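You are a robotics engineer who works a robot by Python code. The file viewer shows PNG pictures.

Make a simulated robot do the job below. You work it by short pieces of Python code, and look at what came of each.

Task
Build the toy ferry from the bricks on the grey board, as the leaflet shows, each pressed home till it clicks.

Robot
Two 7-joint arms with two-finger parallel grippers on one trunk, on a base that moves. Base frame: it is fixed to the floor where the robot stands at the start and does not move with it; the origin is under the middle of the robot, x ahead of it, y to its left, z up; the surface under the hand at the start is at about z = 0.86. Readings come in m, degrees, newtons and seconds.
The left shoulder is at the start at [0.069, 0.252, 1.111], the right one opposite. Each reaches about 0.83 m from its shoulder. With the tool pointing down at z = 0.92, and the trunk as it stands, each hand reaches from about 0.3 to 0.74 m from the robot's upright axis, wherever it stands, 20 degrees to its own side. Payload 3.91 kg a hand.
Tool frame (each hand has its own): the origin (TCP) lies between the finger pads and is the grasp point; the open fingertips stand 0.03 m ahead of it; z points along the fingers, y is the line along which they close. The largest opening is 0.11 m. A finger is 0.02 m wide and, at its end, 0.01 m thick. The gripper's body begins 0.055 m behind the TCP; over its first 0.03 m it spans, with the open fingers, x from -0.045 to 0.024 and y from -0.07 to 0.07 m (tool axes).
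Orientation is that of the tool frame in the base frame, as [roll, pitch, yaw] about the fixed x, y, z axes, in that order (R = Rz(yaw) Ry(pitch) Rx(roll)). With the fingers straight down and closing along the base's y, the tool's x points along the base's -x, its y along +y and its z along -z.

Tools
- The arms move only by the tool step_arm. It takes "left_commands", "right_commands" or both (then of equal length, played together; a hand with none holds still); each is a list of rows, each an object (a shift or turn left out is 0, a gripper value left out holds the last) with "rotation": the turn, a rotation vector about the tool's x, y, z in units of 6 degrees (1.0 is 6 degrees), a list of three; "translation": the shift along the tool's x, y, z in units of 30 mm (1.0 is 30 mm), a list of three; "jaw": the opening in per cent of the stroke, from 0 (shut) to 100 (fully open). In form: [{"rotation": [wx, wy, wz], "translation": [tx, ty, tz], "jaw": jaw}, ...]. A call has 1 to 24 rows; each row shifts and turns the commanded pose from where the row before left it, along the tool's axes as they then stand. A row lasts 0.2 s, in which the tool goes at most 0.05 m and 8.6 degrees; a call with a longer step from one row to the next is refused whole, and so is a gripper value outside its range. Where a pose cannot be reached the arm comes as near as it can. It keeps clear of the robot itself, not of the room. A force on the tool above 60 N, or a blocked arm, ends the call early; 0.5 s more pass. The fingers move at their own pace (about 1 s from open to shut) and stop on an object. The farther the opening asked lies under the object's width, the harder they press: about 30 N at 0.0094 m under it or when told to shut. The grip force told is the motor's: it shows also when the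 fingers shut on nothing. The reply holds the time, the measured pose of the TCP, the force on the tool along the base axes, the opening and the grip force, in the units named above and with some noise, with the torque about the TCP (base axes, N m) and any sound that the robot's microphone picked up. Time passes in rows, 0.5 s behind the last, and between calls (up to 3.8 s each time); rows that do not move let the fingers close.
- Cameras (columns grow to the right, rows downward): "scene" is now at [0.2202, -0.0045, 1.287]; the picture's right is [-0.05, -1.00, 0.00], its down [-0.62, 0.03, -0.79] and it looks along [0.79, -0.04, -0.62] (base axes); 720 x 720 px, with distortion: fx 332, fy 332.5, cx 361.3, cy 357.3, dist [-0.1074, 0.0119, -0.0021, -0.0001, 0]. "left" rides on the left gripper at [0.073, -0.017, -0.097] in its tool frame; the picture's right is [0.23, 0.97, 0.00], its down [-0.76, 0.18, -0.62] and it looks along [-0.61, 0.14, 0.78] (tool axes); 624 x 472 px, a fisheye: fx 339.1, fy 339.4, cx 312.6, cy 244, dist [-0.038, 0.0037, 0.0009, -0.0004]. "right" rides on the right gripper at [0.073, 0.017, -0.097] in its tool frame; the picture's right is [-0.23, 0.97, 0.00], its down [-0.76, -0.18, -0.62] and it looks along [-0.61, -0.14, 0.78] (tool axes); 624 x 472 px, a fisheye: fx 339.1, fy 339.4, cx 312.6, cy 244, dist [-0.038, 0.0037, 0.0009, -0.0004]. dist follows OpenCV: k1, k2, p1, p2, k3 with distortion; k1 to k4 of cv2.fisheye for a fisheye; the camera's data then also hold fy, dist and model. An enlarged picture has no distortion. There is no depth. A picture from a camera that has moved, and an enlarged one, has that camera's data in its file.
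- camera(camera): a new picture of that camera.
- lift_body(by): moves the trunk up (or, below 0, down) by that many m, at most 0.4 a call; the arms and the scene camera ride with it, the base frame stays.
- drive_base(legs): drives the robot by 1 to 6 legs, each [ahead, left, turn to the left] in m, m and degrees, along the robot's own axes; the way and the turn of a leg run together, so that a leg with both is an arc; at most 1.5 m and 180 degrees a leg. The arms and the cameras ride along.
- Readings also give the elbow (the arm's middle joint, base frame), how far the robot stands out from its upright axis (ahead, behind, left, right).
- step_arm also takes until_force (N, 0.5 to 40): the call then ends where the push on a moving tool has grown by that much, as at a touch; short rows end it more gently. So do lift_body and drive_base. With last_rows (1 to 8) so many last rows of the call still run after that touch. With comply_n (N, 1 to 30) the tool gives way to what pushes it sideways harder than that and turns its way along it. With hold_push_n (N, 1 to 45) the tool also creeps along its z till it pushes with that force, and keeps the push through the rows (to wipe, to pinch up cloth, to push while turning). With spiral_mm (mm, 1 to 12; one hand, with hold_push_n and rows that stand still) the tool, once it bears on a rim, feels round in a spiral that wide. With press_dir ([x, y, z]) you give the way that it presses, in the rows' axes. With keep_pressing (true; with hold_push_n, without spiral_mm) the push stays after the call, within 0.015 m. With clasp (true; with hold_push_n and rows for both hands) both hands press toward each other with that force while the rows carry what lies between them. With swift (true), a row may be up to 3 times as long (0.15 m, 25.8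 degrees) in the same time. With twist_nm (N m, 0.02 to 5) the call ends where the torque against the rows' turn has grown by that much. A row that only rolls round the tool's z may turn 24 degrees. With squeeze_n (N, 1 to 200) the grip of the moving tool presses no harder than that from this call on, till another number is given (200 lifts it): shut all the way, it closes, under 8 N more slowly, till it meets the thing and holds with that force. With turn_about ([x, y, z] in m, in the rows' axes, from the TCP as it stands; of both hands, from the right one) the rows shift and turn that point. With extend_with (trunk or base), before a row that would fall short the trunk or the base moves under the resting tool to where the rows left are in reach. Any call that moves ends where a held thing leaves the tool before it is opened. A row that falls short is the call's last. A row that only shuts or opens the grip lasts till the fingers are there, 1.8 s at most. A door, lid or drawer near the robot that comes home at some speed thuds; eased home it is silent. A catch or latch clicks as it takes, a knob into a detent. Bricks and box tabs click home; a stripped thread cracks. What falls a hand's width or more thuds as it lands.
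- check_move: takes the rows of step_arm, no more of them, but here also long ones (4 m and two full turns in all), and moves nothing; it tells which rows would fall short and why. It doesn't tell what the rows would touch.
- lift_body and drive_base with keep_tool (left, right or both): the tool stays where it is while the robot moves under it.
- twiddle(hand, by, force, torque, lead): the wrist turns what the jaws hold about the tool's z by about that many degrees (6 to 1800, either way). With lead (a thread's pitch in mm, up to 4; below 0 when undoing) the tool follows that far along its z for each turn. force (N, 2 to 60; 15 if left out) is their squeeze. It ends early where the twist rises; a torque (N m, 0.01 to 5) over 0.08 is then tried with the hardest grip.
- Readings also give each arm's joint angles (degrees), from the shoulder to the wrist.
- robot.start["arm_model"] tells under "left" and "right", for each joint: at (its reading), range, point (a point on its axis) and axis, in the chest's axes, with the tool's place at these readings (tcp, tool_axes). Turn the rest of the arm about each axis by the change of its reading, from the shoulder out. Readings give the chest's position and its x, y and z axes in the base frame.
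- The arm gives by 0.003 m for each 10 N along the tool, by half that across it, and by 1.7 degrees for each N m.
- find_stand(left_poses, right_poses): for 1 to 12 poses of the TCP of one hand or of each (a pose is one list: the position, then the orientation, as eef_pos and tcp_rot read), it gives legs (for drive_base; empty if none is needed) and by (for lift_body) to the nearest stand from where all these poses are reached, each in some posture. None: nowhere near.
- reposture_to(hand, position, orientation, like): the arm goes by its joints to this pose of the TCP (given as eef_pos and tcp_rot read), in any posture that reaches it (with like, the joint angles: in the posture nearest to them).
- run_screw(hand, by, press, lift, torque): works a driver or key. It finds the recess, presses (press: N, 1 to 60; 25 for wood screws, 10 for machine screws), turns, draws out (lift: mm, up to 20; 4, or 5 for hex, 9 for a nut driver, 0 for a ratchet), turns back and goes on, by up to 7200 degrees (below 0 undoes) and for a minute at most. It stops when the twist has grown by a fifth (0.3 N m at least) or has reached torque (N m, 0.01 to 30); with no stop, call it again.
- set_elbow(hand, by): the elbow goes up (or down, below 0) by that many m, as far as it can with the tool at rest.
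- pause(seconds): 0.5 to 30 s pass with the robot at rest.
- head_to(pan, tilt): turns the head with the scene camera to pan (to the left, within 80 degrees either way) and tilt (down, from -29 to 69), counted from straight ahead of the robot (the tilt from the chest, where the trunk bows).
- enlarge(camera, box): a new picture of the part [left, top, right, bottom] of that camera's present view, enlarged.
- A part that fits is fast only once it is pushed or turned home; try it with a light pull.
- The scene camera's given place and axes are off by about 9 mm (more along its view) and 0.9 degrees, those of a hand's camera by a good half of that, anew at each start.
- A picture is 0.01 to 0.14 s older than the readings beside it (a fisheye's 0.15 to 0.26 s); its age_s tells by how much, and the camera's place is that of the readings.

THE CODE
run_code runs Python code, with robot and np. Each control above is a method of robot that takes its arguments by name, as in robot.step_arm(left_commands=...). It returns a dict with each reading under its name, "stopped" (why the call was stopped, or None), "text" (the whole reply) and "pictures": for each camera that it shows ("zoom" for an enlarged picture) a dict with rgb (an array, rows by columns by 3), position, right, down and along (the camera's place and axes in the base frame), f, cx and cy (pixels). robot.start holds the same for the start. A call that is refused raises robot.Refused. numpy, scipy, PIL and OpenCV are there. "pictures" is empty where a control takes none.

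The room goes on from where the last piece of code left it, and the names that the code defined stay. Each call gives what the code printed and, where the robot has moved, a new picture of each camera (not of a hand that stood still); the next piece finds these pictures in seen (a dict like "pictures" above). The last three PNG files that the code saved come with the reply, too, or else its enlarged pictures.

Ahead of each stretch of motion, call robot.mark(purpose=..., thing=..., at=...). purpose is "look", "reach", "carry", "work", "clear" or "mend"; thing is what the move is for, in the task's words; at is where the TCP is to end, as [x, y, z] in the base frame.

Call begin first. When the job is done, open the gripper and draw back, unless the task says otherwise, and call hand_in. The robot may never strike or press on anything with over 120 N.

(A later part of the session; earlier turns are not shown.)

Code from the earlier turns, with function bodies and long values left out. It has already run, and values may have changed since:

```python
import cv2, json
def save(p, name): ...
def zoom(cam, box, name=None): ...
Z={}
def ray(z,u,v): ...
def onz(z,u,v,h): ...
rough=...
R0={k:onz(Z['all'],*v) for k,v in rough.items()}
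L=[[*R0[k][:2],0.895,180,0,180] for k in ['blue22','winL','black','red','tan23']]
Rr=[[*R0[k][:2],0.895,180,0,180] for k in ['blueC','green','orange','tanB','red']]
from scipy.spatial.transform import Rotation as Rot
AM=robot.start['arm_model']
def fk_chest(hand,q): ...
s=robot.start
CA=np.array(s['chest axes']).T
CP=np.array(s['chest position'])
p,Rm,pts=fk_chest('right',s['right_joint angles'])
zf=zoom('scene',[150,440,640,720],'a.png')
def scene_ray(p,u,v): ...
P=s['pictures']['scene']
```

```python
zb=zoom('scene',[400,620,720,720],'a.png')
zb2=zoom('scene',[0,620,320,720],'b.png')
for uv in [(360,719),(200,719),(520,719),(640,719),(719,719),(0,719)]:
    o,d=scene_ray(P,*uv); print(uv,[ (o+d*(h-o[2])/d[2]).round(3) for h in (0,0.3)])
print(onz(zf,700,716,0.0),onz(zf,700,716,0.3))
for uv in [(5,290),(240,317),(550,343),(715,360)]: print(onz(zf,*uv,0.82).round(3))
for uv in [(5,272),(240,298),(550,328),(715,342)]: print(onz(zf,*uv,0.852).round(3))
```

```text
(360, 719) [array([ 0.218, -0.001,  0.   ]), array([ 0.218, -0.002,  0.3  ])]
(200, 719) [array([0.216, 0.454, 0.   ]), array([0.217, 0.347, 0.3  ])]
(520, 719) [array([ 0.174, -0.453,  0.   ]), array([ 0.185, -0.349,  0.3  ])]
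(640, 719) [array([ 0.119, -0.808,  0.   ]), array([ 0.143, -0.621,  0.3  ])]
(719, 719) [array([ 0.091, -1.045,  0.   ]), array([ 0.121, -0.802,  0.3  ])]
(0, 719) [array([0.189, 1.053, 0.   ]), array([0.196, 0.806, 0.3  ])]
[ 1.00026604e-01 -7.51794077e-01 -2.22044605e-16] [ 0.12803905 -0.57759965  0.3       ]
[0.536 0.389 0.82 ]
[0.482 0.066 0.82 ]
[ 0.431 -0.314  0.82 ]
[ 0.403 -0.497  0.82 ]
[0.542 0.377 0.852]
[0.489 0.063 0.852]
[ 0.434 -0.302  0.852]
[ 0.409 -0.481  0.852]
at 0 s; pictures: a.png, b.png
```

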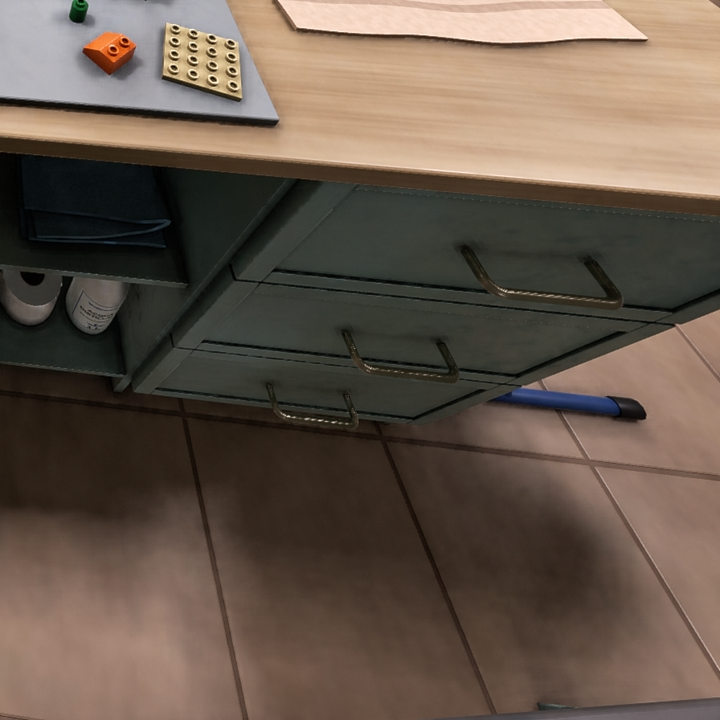

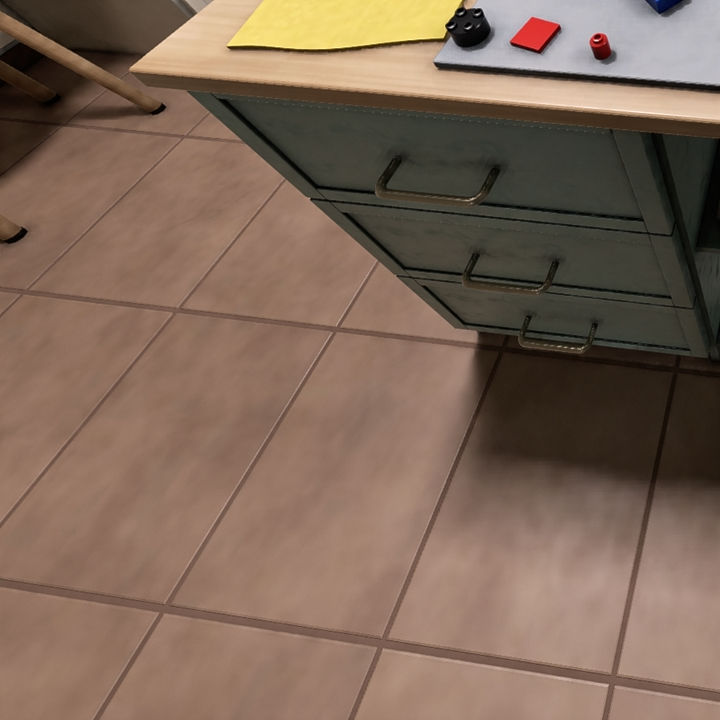

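```python
import time, os
print(os.cpu_count())
src = r'''
import numpy as np, cv2
from PIL import Image
from scipy.spatial.transform import Rotation as Rot
from scipy.optimize import least_squares
from scipy.ndimage import map_coordinates, gaussian_filter
PIT=0.016; HB=0.0192; HP=0.0064
GEO=dict(gap=0.0002, ro=0.0048, ri=0.0028, hs=0.0036)
def Rz(a):
    c,s=np.cos(np.radians(a)),np.sin(np.radians(a)); return np.array([[c,-s,0],[s,c,0],[0,0,1.]])
def T4(R=np.eye(3),t=(0,0,0)):
    T=np.eye(4); T[:3,:3]=R; T[:3,3]=t; return T
def Txy(x,y,z,a): return T4(Rz(a),(x,y,z))
def inv(T): return T4(T[:3,:3].T,-T[:3,:3].T@T[:3,3])
def ap(T,P): return np.asarray(P)@T[:3,:3].T+T[:3,3]
def T6(v): return T4(Rot.from_rotvec(v[3:6]).as_matrix(),v[:3])
def yaw_of(T): return np.degrees(np.arctan2(T[1,0],T[0,0]))
def prism(prof,y0,y1):
    # prof: CCW polygon in (x,z); extruded along y
    pl=[(np.array([0,-1.,0]),-y0),(np.array([0,1.,0]),y1)]; ed=[]; n=len(prof)
    for i in range(n):
        a,b=np.array(prof[i]),np.array(prof[(i+1)%n]); d=b-a; nn=np.array([d[1],0,-d[0]]); nn/=np.linalg.norm(nn)
        pl.append((nn,nn[0]*a[0]+nn[2]*a[1]))
        ed+= [((a[0],y0,a[1]),(b[0],y0,b[1])),((a[0],y1,a[1]),(b[0],y1,b[1])),((a[0],y0,a[1]),(a[0],y1,a[1]))]
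    return (np.array([p[0] for p in pl]),np.array([p[1] for p in pl])),ed
def box(x0,x1,y0,y1,z0,z1): return prism([(x0,z0),(x1,z0),(x1,z1),(x0,z1)],y0,y1)
def mk(kind,nx,ny,h):
    g=GEO['gap']; a=nx*PIT/2-g; b=ny*PIT/2-g
    studs=[((i-(nx-1)/2)*PIT,(j-(ny-1)/2)*PIT) for i in range(nx) for j in range(ny)]
    m=dict(kind=kind,nx=nx,ny=ny,h=h,poly=[],cyl=[],edges=[],circ=[])
    if kind in('box','tile','win'):
        p,e=box(-a,a,-b,b,0,h); m['poly'].append(p); m['edges']+=e
        if kind=='tile': studs=[]
    if kind=='slope':  # studs at -x side, slope toward +x
        p,e=prism([(-a,0),(a,0),(a,0.0036),(0,h),(-a,h)],-b,b); m['poly'].append(p); m['edges']+=e
        studs=[s for s in studs if s[0]<0]
    if kind=='round':
        m['cyl'].append((0,0,a,0,h,True)); m['circ']+=[(0,0,a,0),(0,0,a,h)]
    for s in studs:
        m['cyl'].append((s[0],s[1],GEO['ro'],h,h+GEO['hs'],False))
        m['circ']+=[(s[0],s[1],GEO['ro'],h+GEO['hs']),(s[0],s[1],GEO['ri'],h+GEO['hs'])]
    m['studs']=studs
    P=[];D=[];K=[]
    for e0,e1 in m['edges']:
        e0=np.array(e0);e1=np.array(e1);L=np.linalg.norm(e1-e0);n=max(2,int(L/0.0015))
        for t in (np.arange(n)+.5)/n:
            if t*L<0.001 or (1-t)*L<0.001: continue
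            P.append(e0+(e1-e0)*t);D.append((e1-e0)/L);K.append(1 if (e0[2]==0 and e1[2]==0) else 0)
    for cx,cy,r,z in m['circ']:
        n=max(12,int(2*np.pi*r/0.0018))
        for t in np.arange(n)*2*np.pi/n:
            P.append((cx+r*np.cos(t),cy+r*np.sin(t),z));D.append((-np.sin(t),np.cos(t),0));K.append(1 if z==0 else (3 if r==GEO['ri'] else (2 if r==GEO['ro'] else 0)))
    m['P']=np.array(P);m['D']=np.array(D);m['K']=np.array(K)
    return m
SPEC=dict(red=('box',8,4,HP),blueA=('box',4,2,HB),blueB=('box',4,2,HB),blueC=('box',4,2,HB),blueD=('box',4,2,HB),blue22=('box',2,2,HB),
 tanA=('box',4,4,HP),tanB=('box',4,4,HP),tan23=('box',3,2,HP),orange=('box',2,2,HB),slopeW=('slope',2,4,HB),slopeO=('slope',2,2,HB),
 cylR=('round',1,1,HB),cylG=('round',1,1,HB),winL=('win',4,1,2*HB),winR=('win',4,1,2*HB),green=('box',4,4,HP),yellow=('round',2,2,HB),
 white22=('box',2,2,HB),black=('round',2,2,HB),tile=('tile',2,2,HP))
MOD={}
def build_models():
    for k,v in SPEC.items(): MOD[k]=mk(*v)
build_models()
def hits(m,o,P,eps=0.0004):
    # o camera, P points, both in the part's frame; True where the part hides P
    d=P-o; L=np.linalg.norm(d,axis=1); d=d/L[:,None]; out=np.zeros(len(P),bool); sh=0.00008
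    for N,c in m['poly']:
        den=d@N.T; num=(c-sh)-N@o
        with np.errstate(divide='ignore',invalid='ignore'): t=num/den
        t0=np.where(den<0,t,-1e9).max(1); t1=np.where(den>0,t,1e9).min(1)
        out|=(t0<t1)&(t0<L-eps)&(t1>0)
    for cx,cy,r,z0,z1,_ in m['cyl']:
        r=r-sh; ox,oy=o[0]-cx,o[1]-cy
        A=d[:,0]**2+d[:,1]**2+1e-12;B=ox*d[:,0]+oy*d[:,1];C=ox*ox+oy*oy-r*r; q=B*B-A*C; ok=q>0; q=np.sqrt(np.maximum(q,0))
        ta=(-B-q)/A;tb=(-B+q)/A
        with np.errstate(divide='ignore',invalid='ignore'): u0=(z0+sh-o[2])/d[:,2];u1=(z1-sh-o[2])/d[:,2]
        t0=np.maximum(ta,np.minimum(u0,u1));t1=np.minimum(tb,np.maximum(u0,u1))
        out|=ok&(t0<t1)&(t0<L-eps)&(t1>0)
    return out
def camT(z): return T4(np.array([z['right'],z['down'],z['along']]).T,z['position'])
def orth(T):
    U,_,V=np.linalg.svd(T[:3,:3]); return T4(U@V,T[:3,3])
def proj(z,Tc,P):
    Q=ap(inv(Tc),P); return np.stack([z['f']*Q[...,0]/Q[...,2]+z['cx'],z['f']*Q[...,1]/Q[...,2]+z['cy']],-1)
def samples(name,Tp,z,Tc,occ=(),mask=None,kinds=(0,1,2,3)):
    m=MOD[name]; o=ap(inv(Tp),Tc[:3,3]); P,D,K=m['P'],m['D'],m['K']
    for cx,cy,r,z0,z1,body in m['cyl']:
        v=o[:2]-(cx,cy); dd=np.linalg.norm(v)
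        if dd>r*1.5 and body:
            for sg in(1,-1):
                a=np.arctan2(v[1],v[0])+sg*np.arccos(r/dd); zz=np.arange(z0+.001,z1-.0009,0.0012)
                P=np.vstack([P,[(cx+r*np.cos(a),cy+r*np.sin(a),q) for q in zz]]);D=np.vstack([D,[(0,0,1)]*len(zz)]);K=np.r_[K,[0]*len(zz)]
    ok=~hits(m,o,P)&np.isin(K,kinds); W=ap(Tp,P)
    uv=proj(z,Tc,W); H,Wd=z['rgb'].shape[:2]
    ok&=(uv[:,0]>8)&(uv[:,0]<Wd-9)&(uv[:,1]>8)&(uv[:,1]<H-9)&(ap(inv(Tc),W)[:,2]>0.02)
    P,D,K,W,uv=P[ok],D[ok],K[ok],W[ok],uv[ok]; ok=np.ones(len(P),bool)
    if len(P):
        for n2,T2 in occ:
            if n2==name: continue
            m2=MOD[n2] if isinstance(n2,str) else n2
            Ti=inv(T2); ok&=~hits(m2,ap(Ti,Tc[:3,3]),ap(Ti,W))
        if mask is not None: ok&=~mask[uv[:,1].astype(int),uv[:,0].astype(int)]
    return P[ok],D[ok],K[ok]
def prep(z,sig=1.0):
    key='g%.1f'%sig
    if key not in z:
        im=np.sqrt(z['rgb'].astype(np.float32)/255+0.02)
        im=cv2.GaussianBlur(im,(0,0),sig)
        z[key]=(cv2.Sobel(im,cv2.CV_32F,1,0,ksize=3)/8,cv2.Sobel(im,cv2.CV_32F,0,1,ksize=3)/8)
    return z[key]
def gsample(z,uv,n,sig):
    gx,gy=prep(z,sig); sh=uv.shape[:-1]; u=uv[...,0].astype(np.float32).reshape(-1,sh[-1]); v=uv[...,1].astype(np.float32).reshape(-1,sh[-1])
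    a=cv2.remap(gx,u,v,cv2.INTER_LINEAR).reshape(*sh,3); b=cv2.remap(gy,u,v,cv2.INTER_LINEAR).reshape(*sh,3)
    return np.linalg.norm(a*n[...,0:1]+b*n[...,1:2],axis=-1)
def normals(z,Tc,Tp,P,D):
    uv=proj(z,Tc,ap(Tp,P)); t=proj(z,Tc,ap(Tp,P+D*1e-4))-uv; t/=np.linalg.norm(t,axis=1)[:,None]+1e-12
    return uv,np.stack([-t[:,1],t[:,0]],1)
def match(name,Tp,z,Tc,rng_mm=0.8,occ=(),mask=None,kinds=(0,1,2,3),sig=1.0):
    P,D,K=samples(name,Tp,z,Tc,occ,mask,kinds)
    if len(P)<5: return None
    uv,n=normals(z,Tc,Tp,P,D); dist=np.linalg.norm(Tp[:3,3]-Tc[:3,3]); ppm=z['f']/ap(inv(Tc),Tp[:3,3])[2]/1000
    k=max(2.0,rng_mm*ppm); s=np.arange(-np.ceil(k)-1,np.ceil(k)+1.01,0.5)
    G=gsample(z,uv[:,None]+n[:,None]*s[None,:,None],np.repeat(n[:,None],len(s),1),sig)
    pk=np.zeros_like(G,bool); pk[:,1:-1]=(G[:,1:-1]>=G[:,:-2])&(G[:,1:-1]>G[:,2:])
    Sc=np.where(pk,G*np.exp(-0.5*(s/k)**2*1.5),0); j=Sc.argmax(1); i=np.arange(len(P)); ok=(Sc[i,j]>0.004)
    j=np.clip(j,1,len(s)-2); a,b,c=G[i,j-1],G[i,j],G[i,j+1]; off=s[j]+0.5*np.clip(0.5*(a-c)/(a-2*b+c-1e-9),-1,1)
    w=np.clip(b/0.025,0.15,1)*np.where(K==1,0.5,1)
    return dict(name=name,P=P[ok],q=(uv+n*off[:,None])[ok],n=n[ok],w=w[ok],K=K[ok],ppm=ppm,off=off[ok])
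def resid(mt,z,Tc,Tp): return ((proj(z,Tc,ap(Tp,mt['P']))-mt['q'])*mt['n']).sum(1)/mt['ppm']
def coarse(name,Tp,z,Tc,rng=0.008,yaws=(0,),occ=(),mask=None,sig=2.0,step=None):
    best=(-1,None); step=step or 0.0006
    g=np.arange(-rng,rng+1e-9,step); gx,gy=[a.ravel() for a in np.meshgrid(g,g)]
    for a in yaws:
        T=Tp@T4(Rz(a)); P,D,K=samples(name,T,z,Tc,occ,mask)
        if len(P)<10: continue
        if len(P)>300: ii=np.random.RandomState(0).choice(len(P),300,replace=False); P,D=P[ii],D[ii]
        uv,n=normals(z,Tc,T,P,D); sh=gx[:,None]*Tp[:3,0]+gy[:,None]*Tp[:3,1]
        U=proj(z,Tc,ap(T,P)[None]+sh[:,None]); G=np.sqrt(gsample(z,U,np.broadcast_to(n,U.shape),sig)).mean(1); j=G.argmax()
        if G[j]>best[0]: T2=T.copy(); T2[:3,3]+=sh[j]; best=(G[j],T2)
    return best[1],best[0]
def fit(name,Tp,z,Tc,dof=(0,1,5),rngs=(1.2,0.8,0.5,0.4),occ=(),mask=None):
    for r in rngs:
        mt=match(name,Tp,z,Tc,r,occ,mask)
        if mt is None: return Tp,None
        def TT(x):
            v=np.zeros(6); v[list(dof)]=x*np.array([1e-3,1e-3,1e-3,1e-2,1e-2,1e-2])[list(dof)]; return Tp@T6(v)
        s=least_squares(lambda x:np.r_[resid(mt,z,Tc,TT(x))*mt['w'],x*0.02],np.zeros(len(dof)),loss='soft_l1',f_scale=0.15); Tp=TT(s.x)
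    mt['rms']=float(np.median(np.abs(resid(mt,z,Tc,Tp))))
    return Tp,mt
def overlay(z,Tc,items,occ=(),mask=None,col=(0,255,0),up=1,im=None):
    if im is None:
        im=np.ascontiguousarray(z['rgb']).astype(np.uint8).copy()
        if up!=1: im=cv2.resize(im,None,fx=up,fy=up,interpolation=cv2.INTER_CUBIC)
    for name,T in items:
        P,D,K=samples(name,T,z,Tc,occ,mask)
        if len(P)==0: continue
        for u,v in (proj(z,Tc,ap(T,P))+.5)*up-.5: cv2.circle(im,(int(u*16),int(v*16)),12,col,-1,cv2.LINE_AA,4)
    return im
def raw_px(p,Tc,P):
    Q=ap(inv(Tc),P); x=Q[...,0]/Q[...,2]; y=Q[...,1]/Q[...,2]; r=np.hypot(x,y)+1e-12; k=p['dist']
    if p['model']=='fisheye':
        th=np.arctan2(np.hypot(Q[...,0],Q[...,1]),Q[...,2]); td=th*(1+k[0]*th**2+k[1]*th**4+k[2]*th**6+k[3]*th**8); rr=np.hypot(Q[...,0],Q[...,1])+1e-12
        return np.stack([p['f']*td*Q[...,0]/rr+p['cx'],p['fy']*td*Q[...,1]/rr+p['cy']],-1)
    s=1+k[0]*r**2+k[1]*r**4
    return np.stack([p['f']*(x*s+2*k[2]*x*y+k[3]*(r*r+2*x*x))+p['cx'],p['fy']*(y*s+k[2]*(r*r+2*y*y)+2*k[3]*x*y)+p['cy']],-1)
def corners(name,T):
    m=MOD[name]; a=m['nx']*PIT/2;b=m['ny']*PIT/2
    return ap(T,[(i*a,j*b,k) for i in(-1,1) for j in(-1,1) for k in(0,m['h']+.004)])
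def tile_imgs(ims,n=4,sz=360):
    ims=[cv2.resize(i,(sz,sz),interpolation=cv2.INTER_AREA) for i in ims]
    while len(ims)%n: ims.append(np.zeros((sz,sz,3),np.uint8))
    return np.vstack([np.hstack(ims[i:i+n]) for i in range(0,len(ims),n)])
def sv(im,name): Image.fromarray(np.asarray(im).astype(np.uint8)).save(name)
'''
open('vis.py','w').write(src); exec(src)
RAW={c:{k:v for k,v in robot.start['pictures'][c].items() if k!='rgb'} for c in ('scene','left','right')}
def shot(cam,Tc,W,margin=0.008,minbox=None):
    p=RAW[cam]; uv=raw_px(p,Tc,W); c=(uv.min(0)+uv.max(0))/2; d=np.linalg.norm(W.mean(0)-Tc[:3,3])
    h=(uv.max(0)-uv.min(0)).max()/2+margin*p['f']/d
    h=max(h,(minbox or (110 if cam=='scene' else 100))/2); Wd,H=(720,720) if cam=='scene' else (624,472)
    b=[int(max(0,c[0]-h)),int(max(0,c[1]-h)),int(min(Wd,c[0]+h)),int(min(H,c[1]+h))]
    z=zoom(cam,b); z['cam']=cam; return z
t0=time.time()
TP={}; ims=[]; SH0={}
Tcs=orth(camT(RAW['scene']))
for k in SPEC:
    T=Txy(R0[k][0],R0[k][1],0.86,0)
    z=shot('scene',Tcs,corners(k,T)); SH0[k]=z; Tc=orth(camT(z))
    per={'slopeW':360,'slopeO':360,'cylR':1,'cylG':1}.get(k,90 if SPEC[k][1]==SPEC[k][2] else 180)
    T,sc=coarse(k,T,z,Tc,rng=0.007,yaws=np.arange(0,per,3),step=0.001)
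    T,mt=fit(k,T,z,Tc); TP[k]=T
    print(k,T[:2,3].round(4),round(yaw_of(T),1),round(sc,3),round(mt['rms'],3))
    im=overlay(z,Tc,[(k,T)]); c=proj(z,Tc,ap(T,[0,0,0.01])).astype(int); h=280 if k=='red' else 150
    ims.append(np.ascontiguousarray(im[max(0,c[1]-h):c[1]+h,max(0,c[0]-h):c[0]+h]))
sv(tile_imgs(ims[:12]),'a.png'); sv(tile_imgs(ims[12:]),'b.png'); print(time.time()-t0)
```

```text
2
red [ 0.722  -0.0073] 60.4 0.233 0.316
blueA [0.6781 0.2157] 10.2 0.227 0.21
blueB [0.6314 0.1232] 41.0 0.227 0.299
blueC [ 0.8265 -0.0709] 154.7 0.233 0.219
blueD [ 0.683  -0.2664] 78.3 0.204 0.325
blue22 [0.8941 0.2116] 36.2 0.239 0.286
tanA [0.5757 0.0023] 57.9 0.219 0.222
tanB [ 0.5214 -0.2689] 66.1 0.231 0.24
tan23 [0.8458 0.0115] 67.7 0.243 0.306
orange [ 0.8364 -0.2609] 0.6 0.266 0.276
slopeW [0.7739 0.1849] -172.2 0.197 0.24
slopeO [ 0.533  -0.1852] 33.4 0.194 0.19
cylR [0.5514 0.1606] 0.0 0.273 0.146
cylG [ 0.5797 -0.1686] -3.0 0.268 0.111
winL [0.8472 0.152 ] 56.6 0.194 0.279
winR [ 0.6272 -0.2296] 44.9 0.214 0.197
green [ 0.8124 -0.1853] 86.0 0.26 0.248
yellow [0.7696 0.1131] 86.6 0.243 0.228
white22 [0.8238 0.2432] 87.1 0.229 0.328
black [0.5805 0.2924] 83.9 0.254 0.255
tile [0.5732 0.2285] 69.7 0.269 0.238
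52.54934740066528
at 0 s; pictures: a.png, b.png
```

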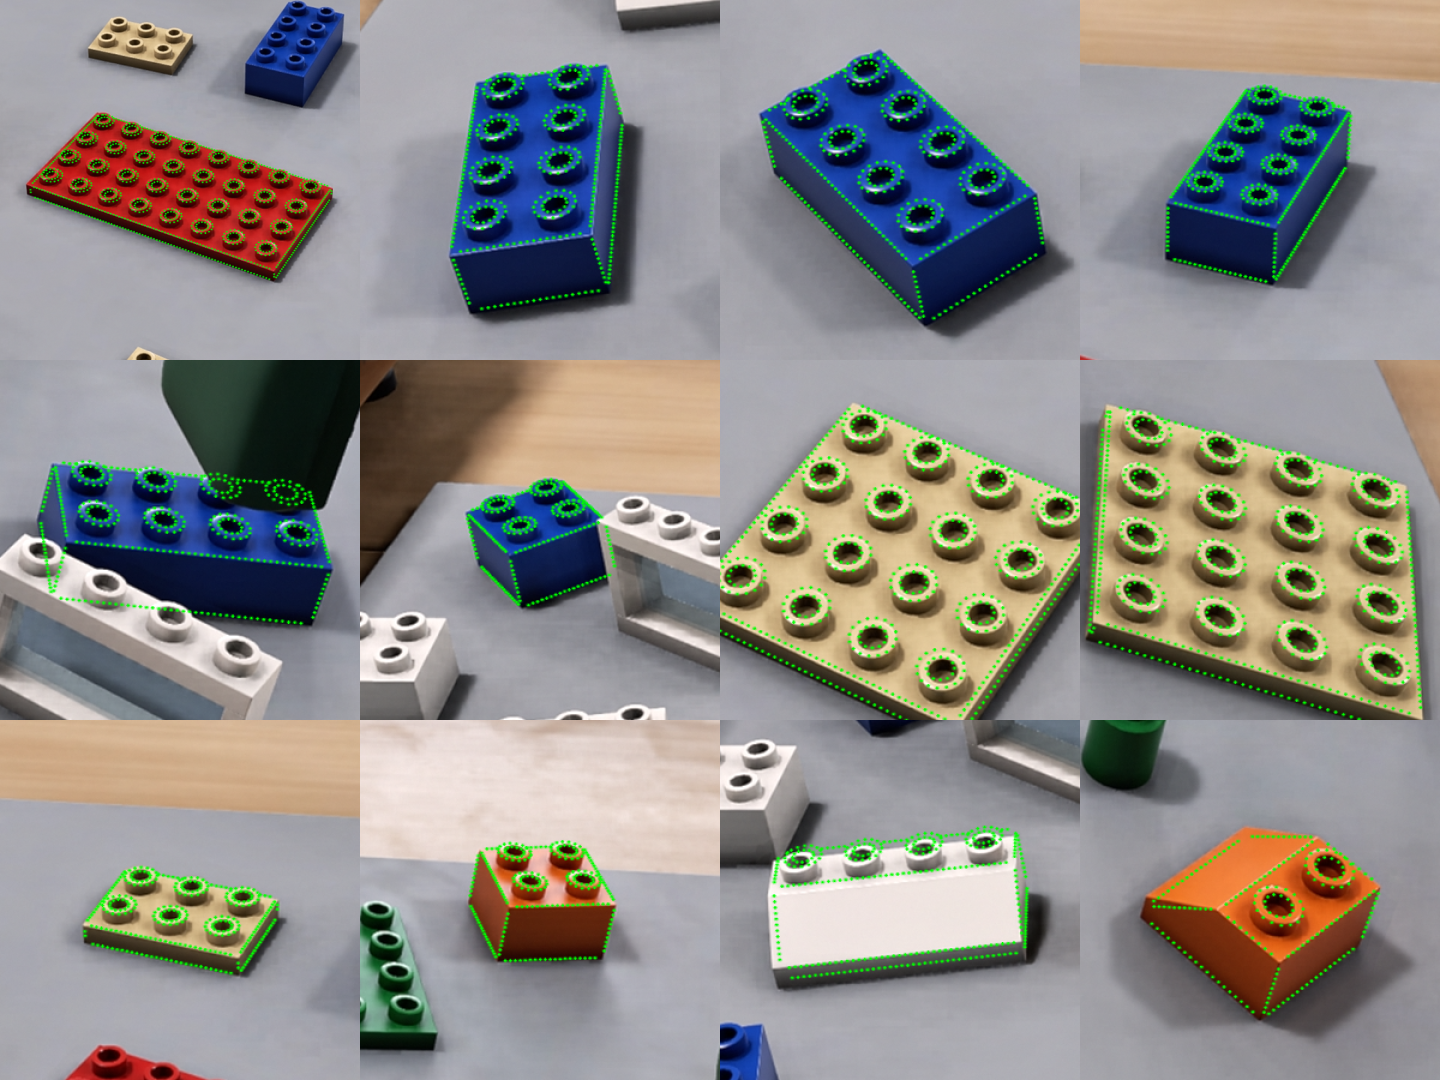

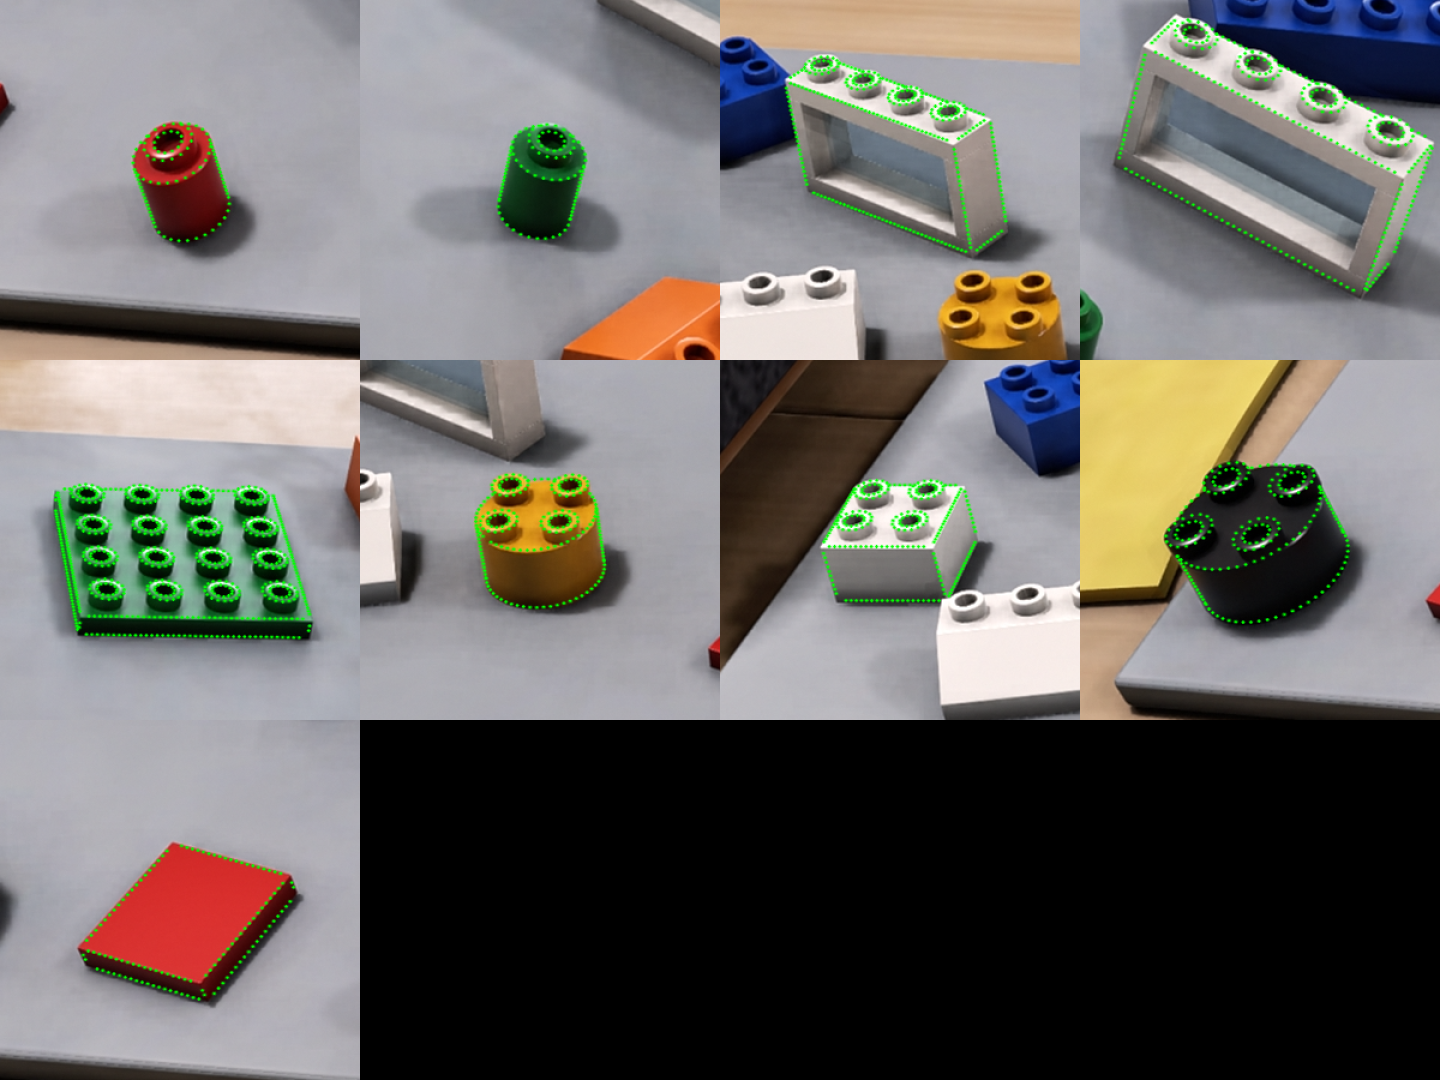

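```python
t0=time.time()
# quick: per-part fit with free z
for k in ['red','tanA','tanB','green','blueA','blueB','blueC']:
    z=SH0[k]; Tc=orth(camT(z)); T=TP[k].copy(); o=Tc[:3,3]; T[:3,3]=o+(T[:3,3]-o)*0.975
    T,mt=fit(k,T,z,Tc,dof=(0,1,2,5),rngs=(1.2,1,0.8,0.5,0.4,0.4))
    r=resid(mt,z,Tc,T)
    print(k,T[:3,3].round(4),round(yaw_of(T),1),round(mt['rms'],3))
    if k=='tanA': sv(overlay(z,Tc,[(k,T)],up=2)[300:1140,300:1140],'a.png')
    if k=='blueB': sv(overlay(z,Tc,[(k,T)],up=2)[300:1140,300:1140],'b.png')
print(time.time()-t0)
```

```text
red [ 0.7123 -0.0067  0.8688] 60.1 0.141
tanA [0.5679 0.002  0.8689] 57.9 0.132
tanB [ 0.5165 -0.2643  0.8669] 66.1 0.127
green [ 0.8035 -0.1828  0.8663] 86.1 0.148
blueA [0.6699 0.2118 0.8672] 10.4 0.141
blueB [0.6227 0.1205 0.8688] 40.7 0.147
blueC [ 0.8194 -0.0701  0.8648] 154.8 0.156
2.0458860397338867
at 0 s; pictures: a.png, b.png
```

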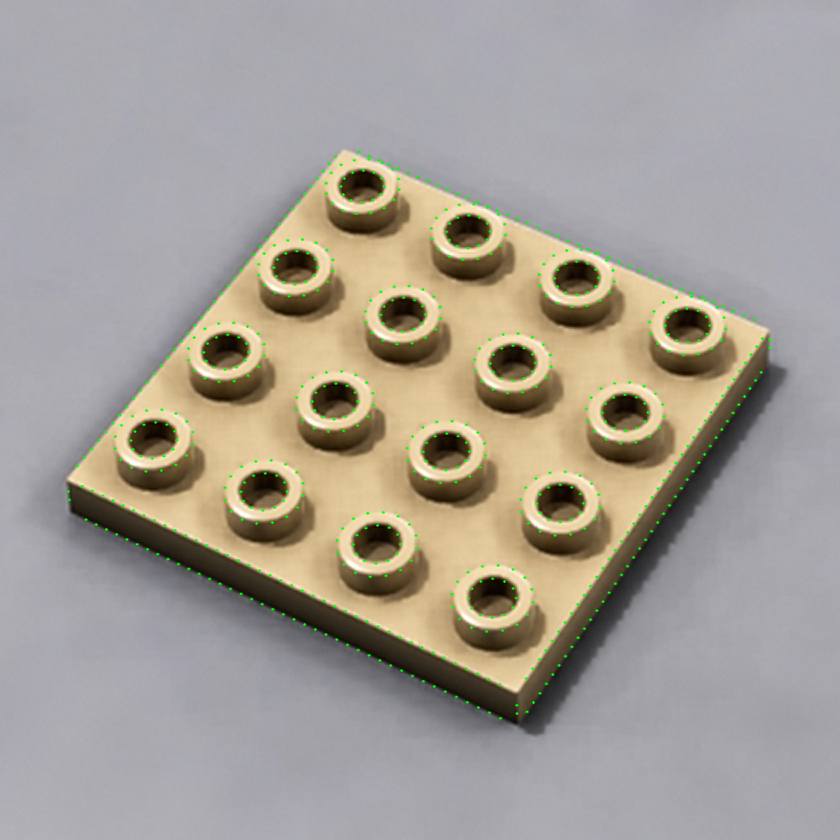

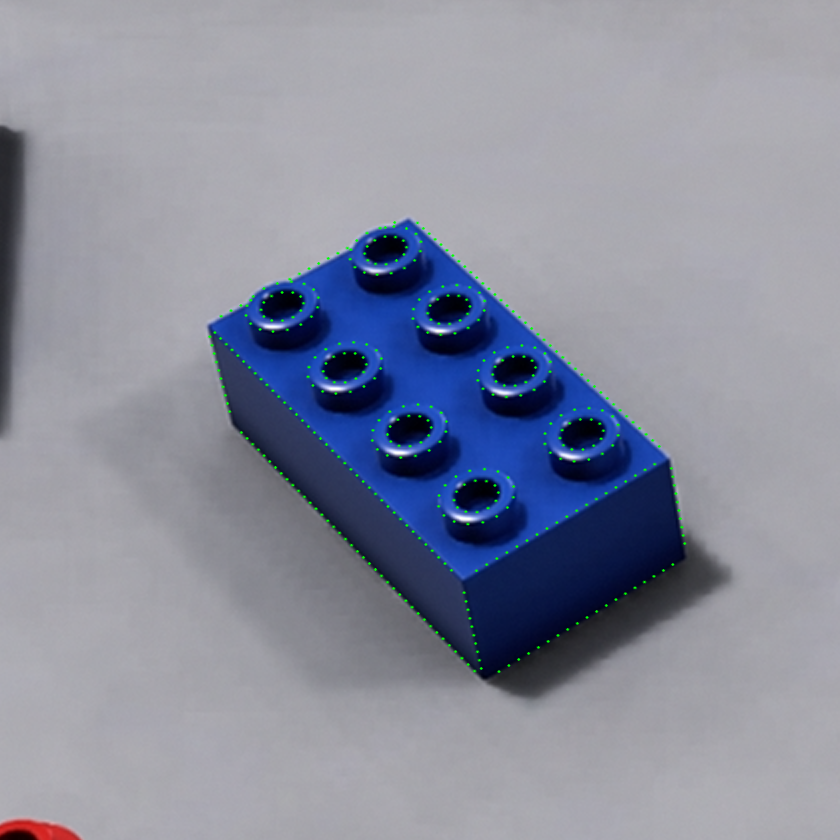

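```python
def poseT(r,hand): return T4(Rot.from_euler('xyz',r[hand+'_tcp_rot'],degrees=True).as_matrix(),r[hand+'_eef_pos'])
def nomcam(hand):
    sg=1 if hand=='left' else -1
    return orth(T4(np.array([[0.23*sg,0.97,0],[-0.76,0.18*sg,-0.62],[-0.61,0.14*sg,0.78]]).T,[0.073,-0.017*sg,-0.097]))
for h in ('left','right'):
    print(h,(inv(poseT(robot.start,h))@orth(camT(RAW[h]))).round(4))
FZ={}
FZ['l1']=zoom('left',[70,130,230,290]); FZ['l2']=zoom('left',[390,190,550,350])
FZ['r1']=zoom('right',[90,200,250,360]); FZ['r2']=zoom('right',[410,150,570,310])
ims=[]
for k,z in FZ.items():
    h='left' if k[0]=='l' else 'right'; Tt=poseT(robot.start,h); Tc=orth(camT(z))
    im=(np.clip((z['rgb']/255.)**0.5,0,1)*255).astype(np.uint8).copy()
    for sg in(1,-1):
        for x in(-.01,.01):
            for y in (.055,.065):
                uv=proj(z,Tc,ap(Tt,[(x,sg*y,.03),(x,sg*y,-.02)])).astype(int); cv2.line(im,tuple(uv[0]),tuple(uv[1]),(255,0,0) if y<.06 else (0,0,255),1)
    ims.append(im)
sv(tile_imgs(ims,2,624),'a.png')
```

```text
left [[ 2.276e-01 -7.608e-01 -6.077e-01  7.230e-02]
 [ 9.738e-01  1.778e-01  1.421e-01 -1.630e-02]
 [-1.000e-04 -6.241e-01  7.813e-01 -9.540e-02]
 [ 0.000e+00  0.000e+00  0.000e+00  1.000e+00]]
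right [[-2.240e-01 -7.608e-01 -6.091e-01  7.190e-02]
 [ 9.746e-01 -1.749e-01 -1.400e-01  1.670e-02]
 [-1.000e-04 -6.250e-01  7.807e-01 -9.640e-02]
 [ 0.000e+00  0.000e+00  0.000e+00  1.000e+00]]
at 0 s; pictures: a.png
```

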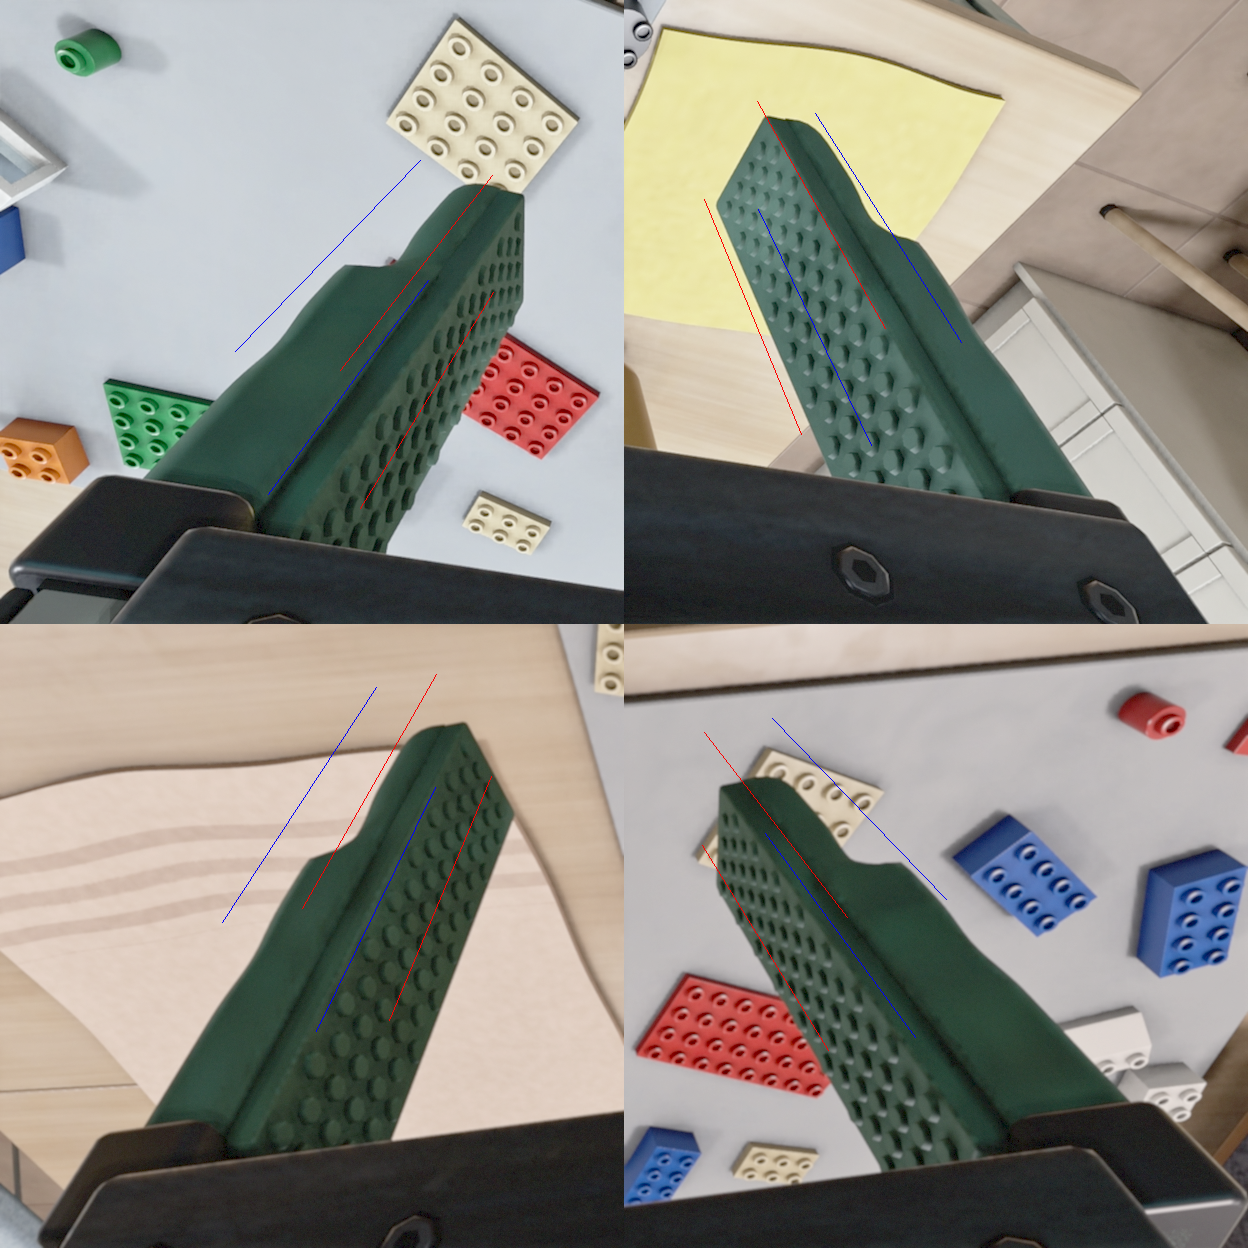

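```python
r=robot.camera(camera='left'); print(r.keys(), r['text']); print({k:v for k,v in r['pictures']['left'].items() if k!='rgb'})
src2=r'''
def gripper_model(w,mg=0.003):
    m=dict(poly=[],cyl=[])
    for sg in(1,-1):
        a,b=sorted([sg*(w/2-mg*0.5),sg*(w/2+0.011+mg)]); m['poly'].append(box(-.010-mg,.010+mg,a,b,-0.06,0.03+mg)[0])
        a,b=sorted([sg*(w/2-mg*0.5),sg*(w/2+0.018+mg)]); m['poly'].append(box(-.011-mg,.011+mg,a,b,-0.06,0.006+mg)[0])
    m['poly'].append(box(-.05,.024+mg,-.1,.1,-0.085,-0.053+mg)[0])
    return m
'''
exec(src2); open('vis.py','a').write(src2)
FP={'left':[('l1',(524,197),(1,-1)),('l1',(523,302),(-1,-1)),('l2',(144,117),(1,1)),('l2',(93,205),(-1,1))],
    'right':[('r1',(466,99),(1,-1)),('r1',(514,188),(-1,-1)),('r2',(97,163),(1,1)),('r2',(93,261),(-1,1))]}
ERR={'scene':np.zeros(6)}
for h in FP:
    Tt=poseT(robot.start,h)
    def f(x):
        o=[]
        for zk,uv,(sx,sy) in FP[h]:
            z=FZ[zk]; Tc=orth(camT(z))@T6(x); o+=list((proj(z,Tc,ap(Tt,[sx*.01,sy*.055,.03]))-uv)/3)
        return np.r_[o,x[:3]/0.004,x[3:]/0.006]
    s=least_squares(f,np.zeros(6)); ERR[h]=s.x; print(h,s.x.round(4),s.fun.round(1))
# initial parts at z=0.867 (scene frame)
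for k in TP:
    o=Tcs[:3,3]; T=TP[k]; c=T[:3,3]+[0,0,SPEC[k][3]*.7]; c=o+(c-o)*(o[2]-0.8675-SPEC[k][3]*.7)/(o[2]-c[2]); T[:3,3]=[c[0],c[1],0.8675]
    z=SH0[k]; Tc=orth(camT(z)); T,_=coarse(k,T,z,Tc,rng=0.003,yaws=(-2,0,2),occ=list(TP.items()),step=0.0005); TP[k],mt=fit(k,T,z,Tc,occ=list(TP.items()))
    print(k,round(mt['rms'],3),end='; ')
HS={}
for h,boxes in {'left':[[20,50,130,210],[140,90,300,250],[220,110,410,300],[150,200,340,330]],'right':[[230,150,370,290],[270,230,450,350],[410,140,600,300]]}.items():
    ims=[]
    for i,b in enumerate(boxes):
        z=zoom(h,b); z['cam']=h; HS[h,i]=z
        Tc=orth(camT(z))@T6(ERR[h]); occ=list(TP.items())+[(gripper_model(.11),poseT(robot.start,h))]
        ims.append(overlay(z,Tc,list(TP.items()),occ))
    sv(tile_imgs(ims,2,624),h+'.png')
```

```text
dict_keys(['stopped', 'text', 'taken', 'pictures']) taken
{'position': array([0.3876, 0.1456, 1.2907]), 'right': array([-0.2293,  0.9733, -0.0012]), 'down': array([0.7616, 0.1802, 0.6225]), 'along': array([ 0.6061,  0.1418, -0.7826]), 'f': 339.1, 'cx': 312.6, 'cy': 244.0, 'fy': 339.4, 'dist': array([-0.038 ,  0.0037,  0.0009, -0.0004]), 'model': 'fisheye', 'age_s': 0.166}
left [-0.003  -0.0016 -0.004  -0.0008 -0.0016 -0.0005] [ 0.1 -1.2  0.1  1.3  0.2 -1.  -0.5  1.  -0.7 -0.4 -1.  -0.1 -0.3 -0.1]
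right [-0.0033 -0.0067 -0.0027 -0.      0.     -0.0031] [-0.5 -1.2  0.9  1.5 -0.4 -1.6 -0.1  1.3 -0.8 -1.7 -0.7 -0.   0.  -0.5]
red 0.153; blueA 0.143; blueB 0.172; blueC 0.176; blueD 0.195; blue22 0.28; tanA 0.139; tanB 0.123; tan23 0.167; orange 0.166; slopeW 0.275; slopeO 0.144; cylR 0.112; cylG 0.099; winL 0.199; winR 0.197; green 0.152; yellow 0.148; white22 0.19; black 0.169; tile 0.101;
at 0 s; pictures: left.png, right.png
```

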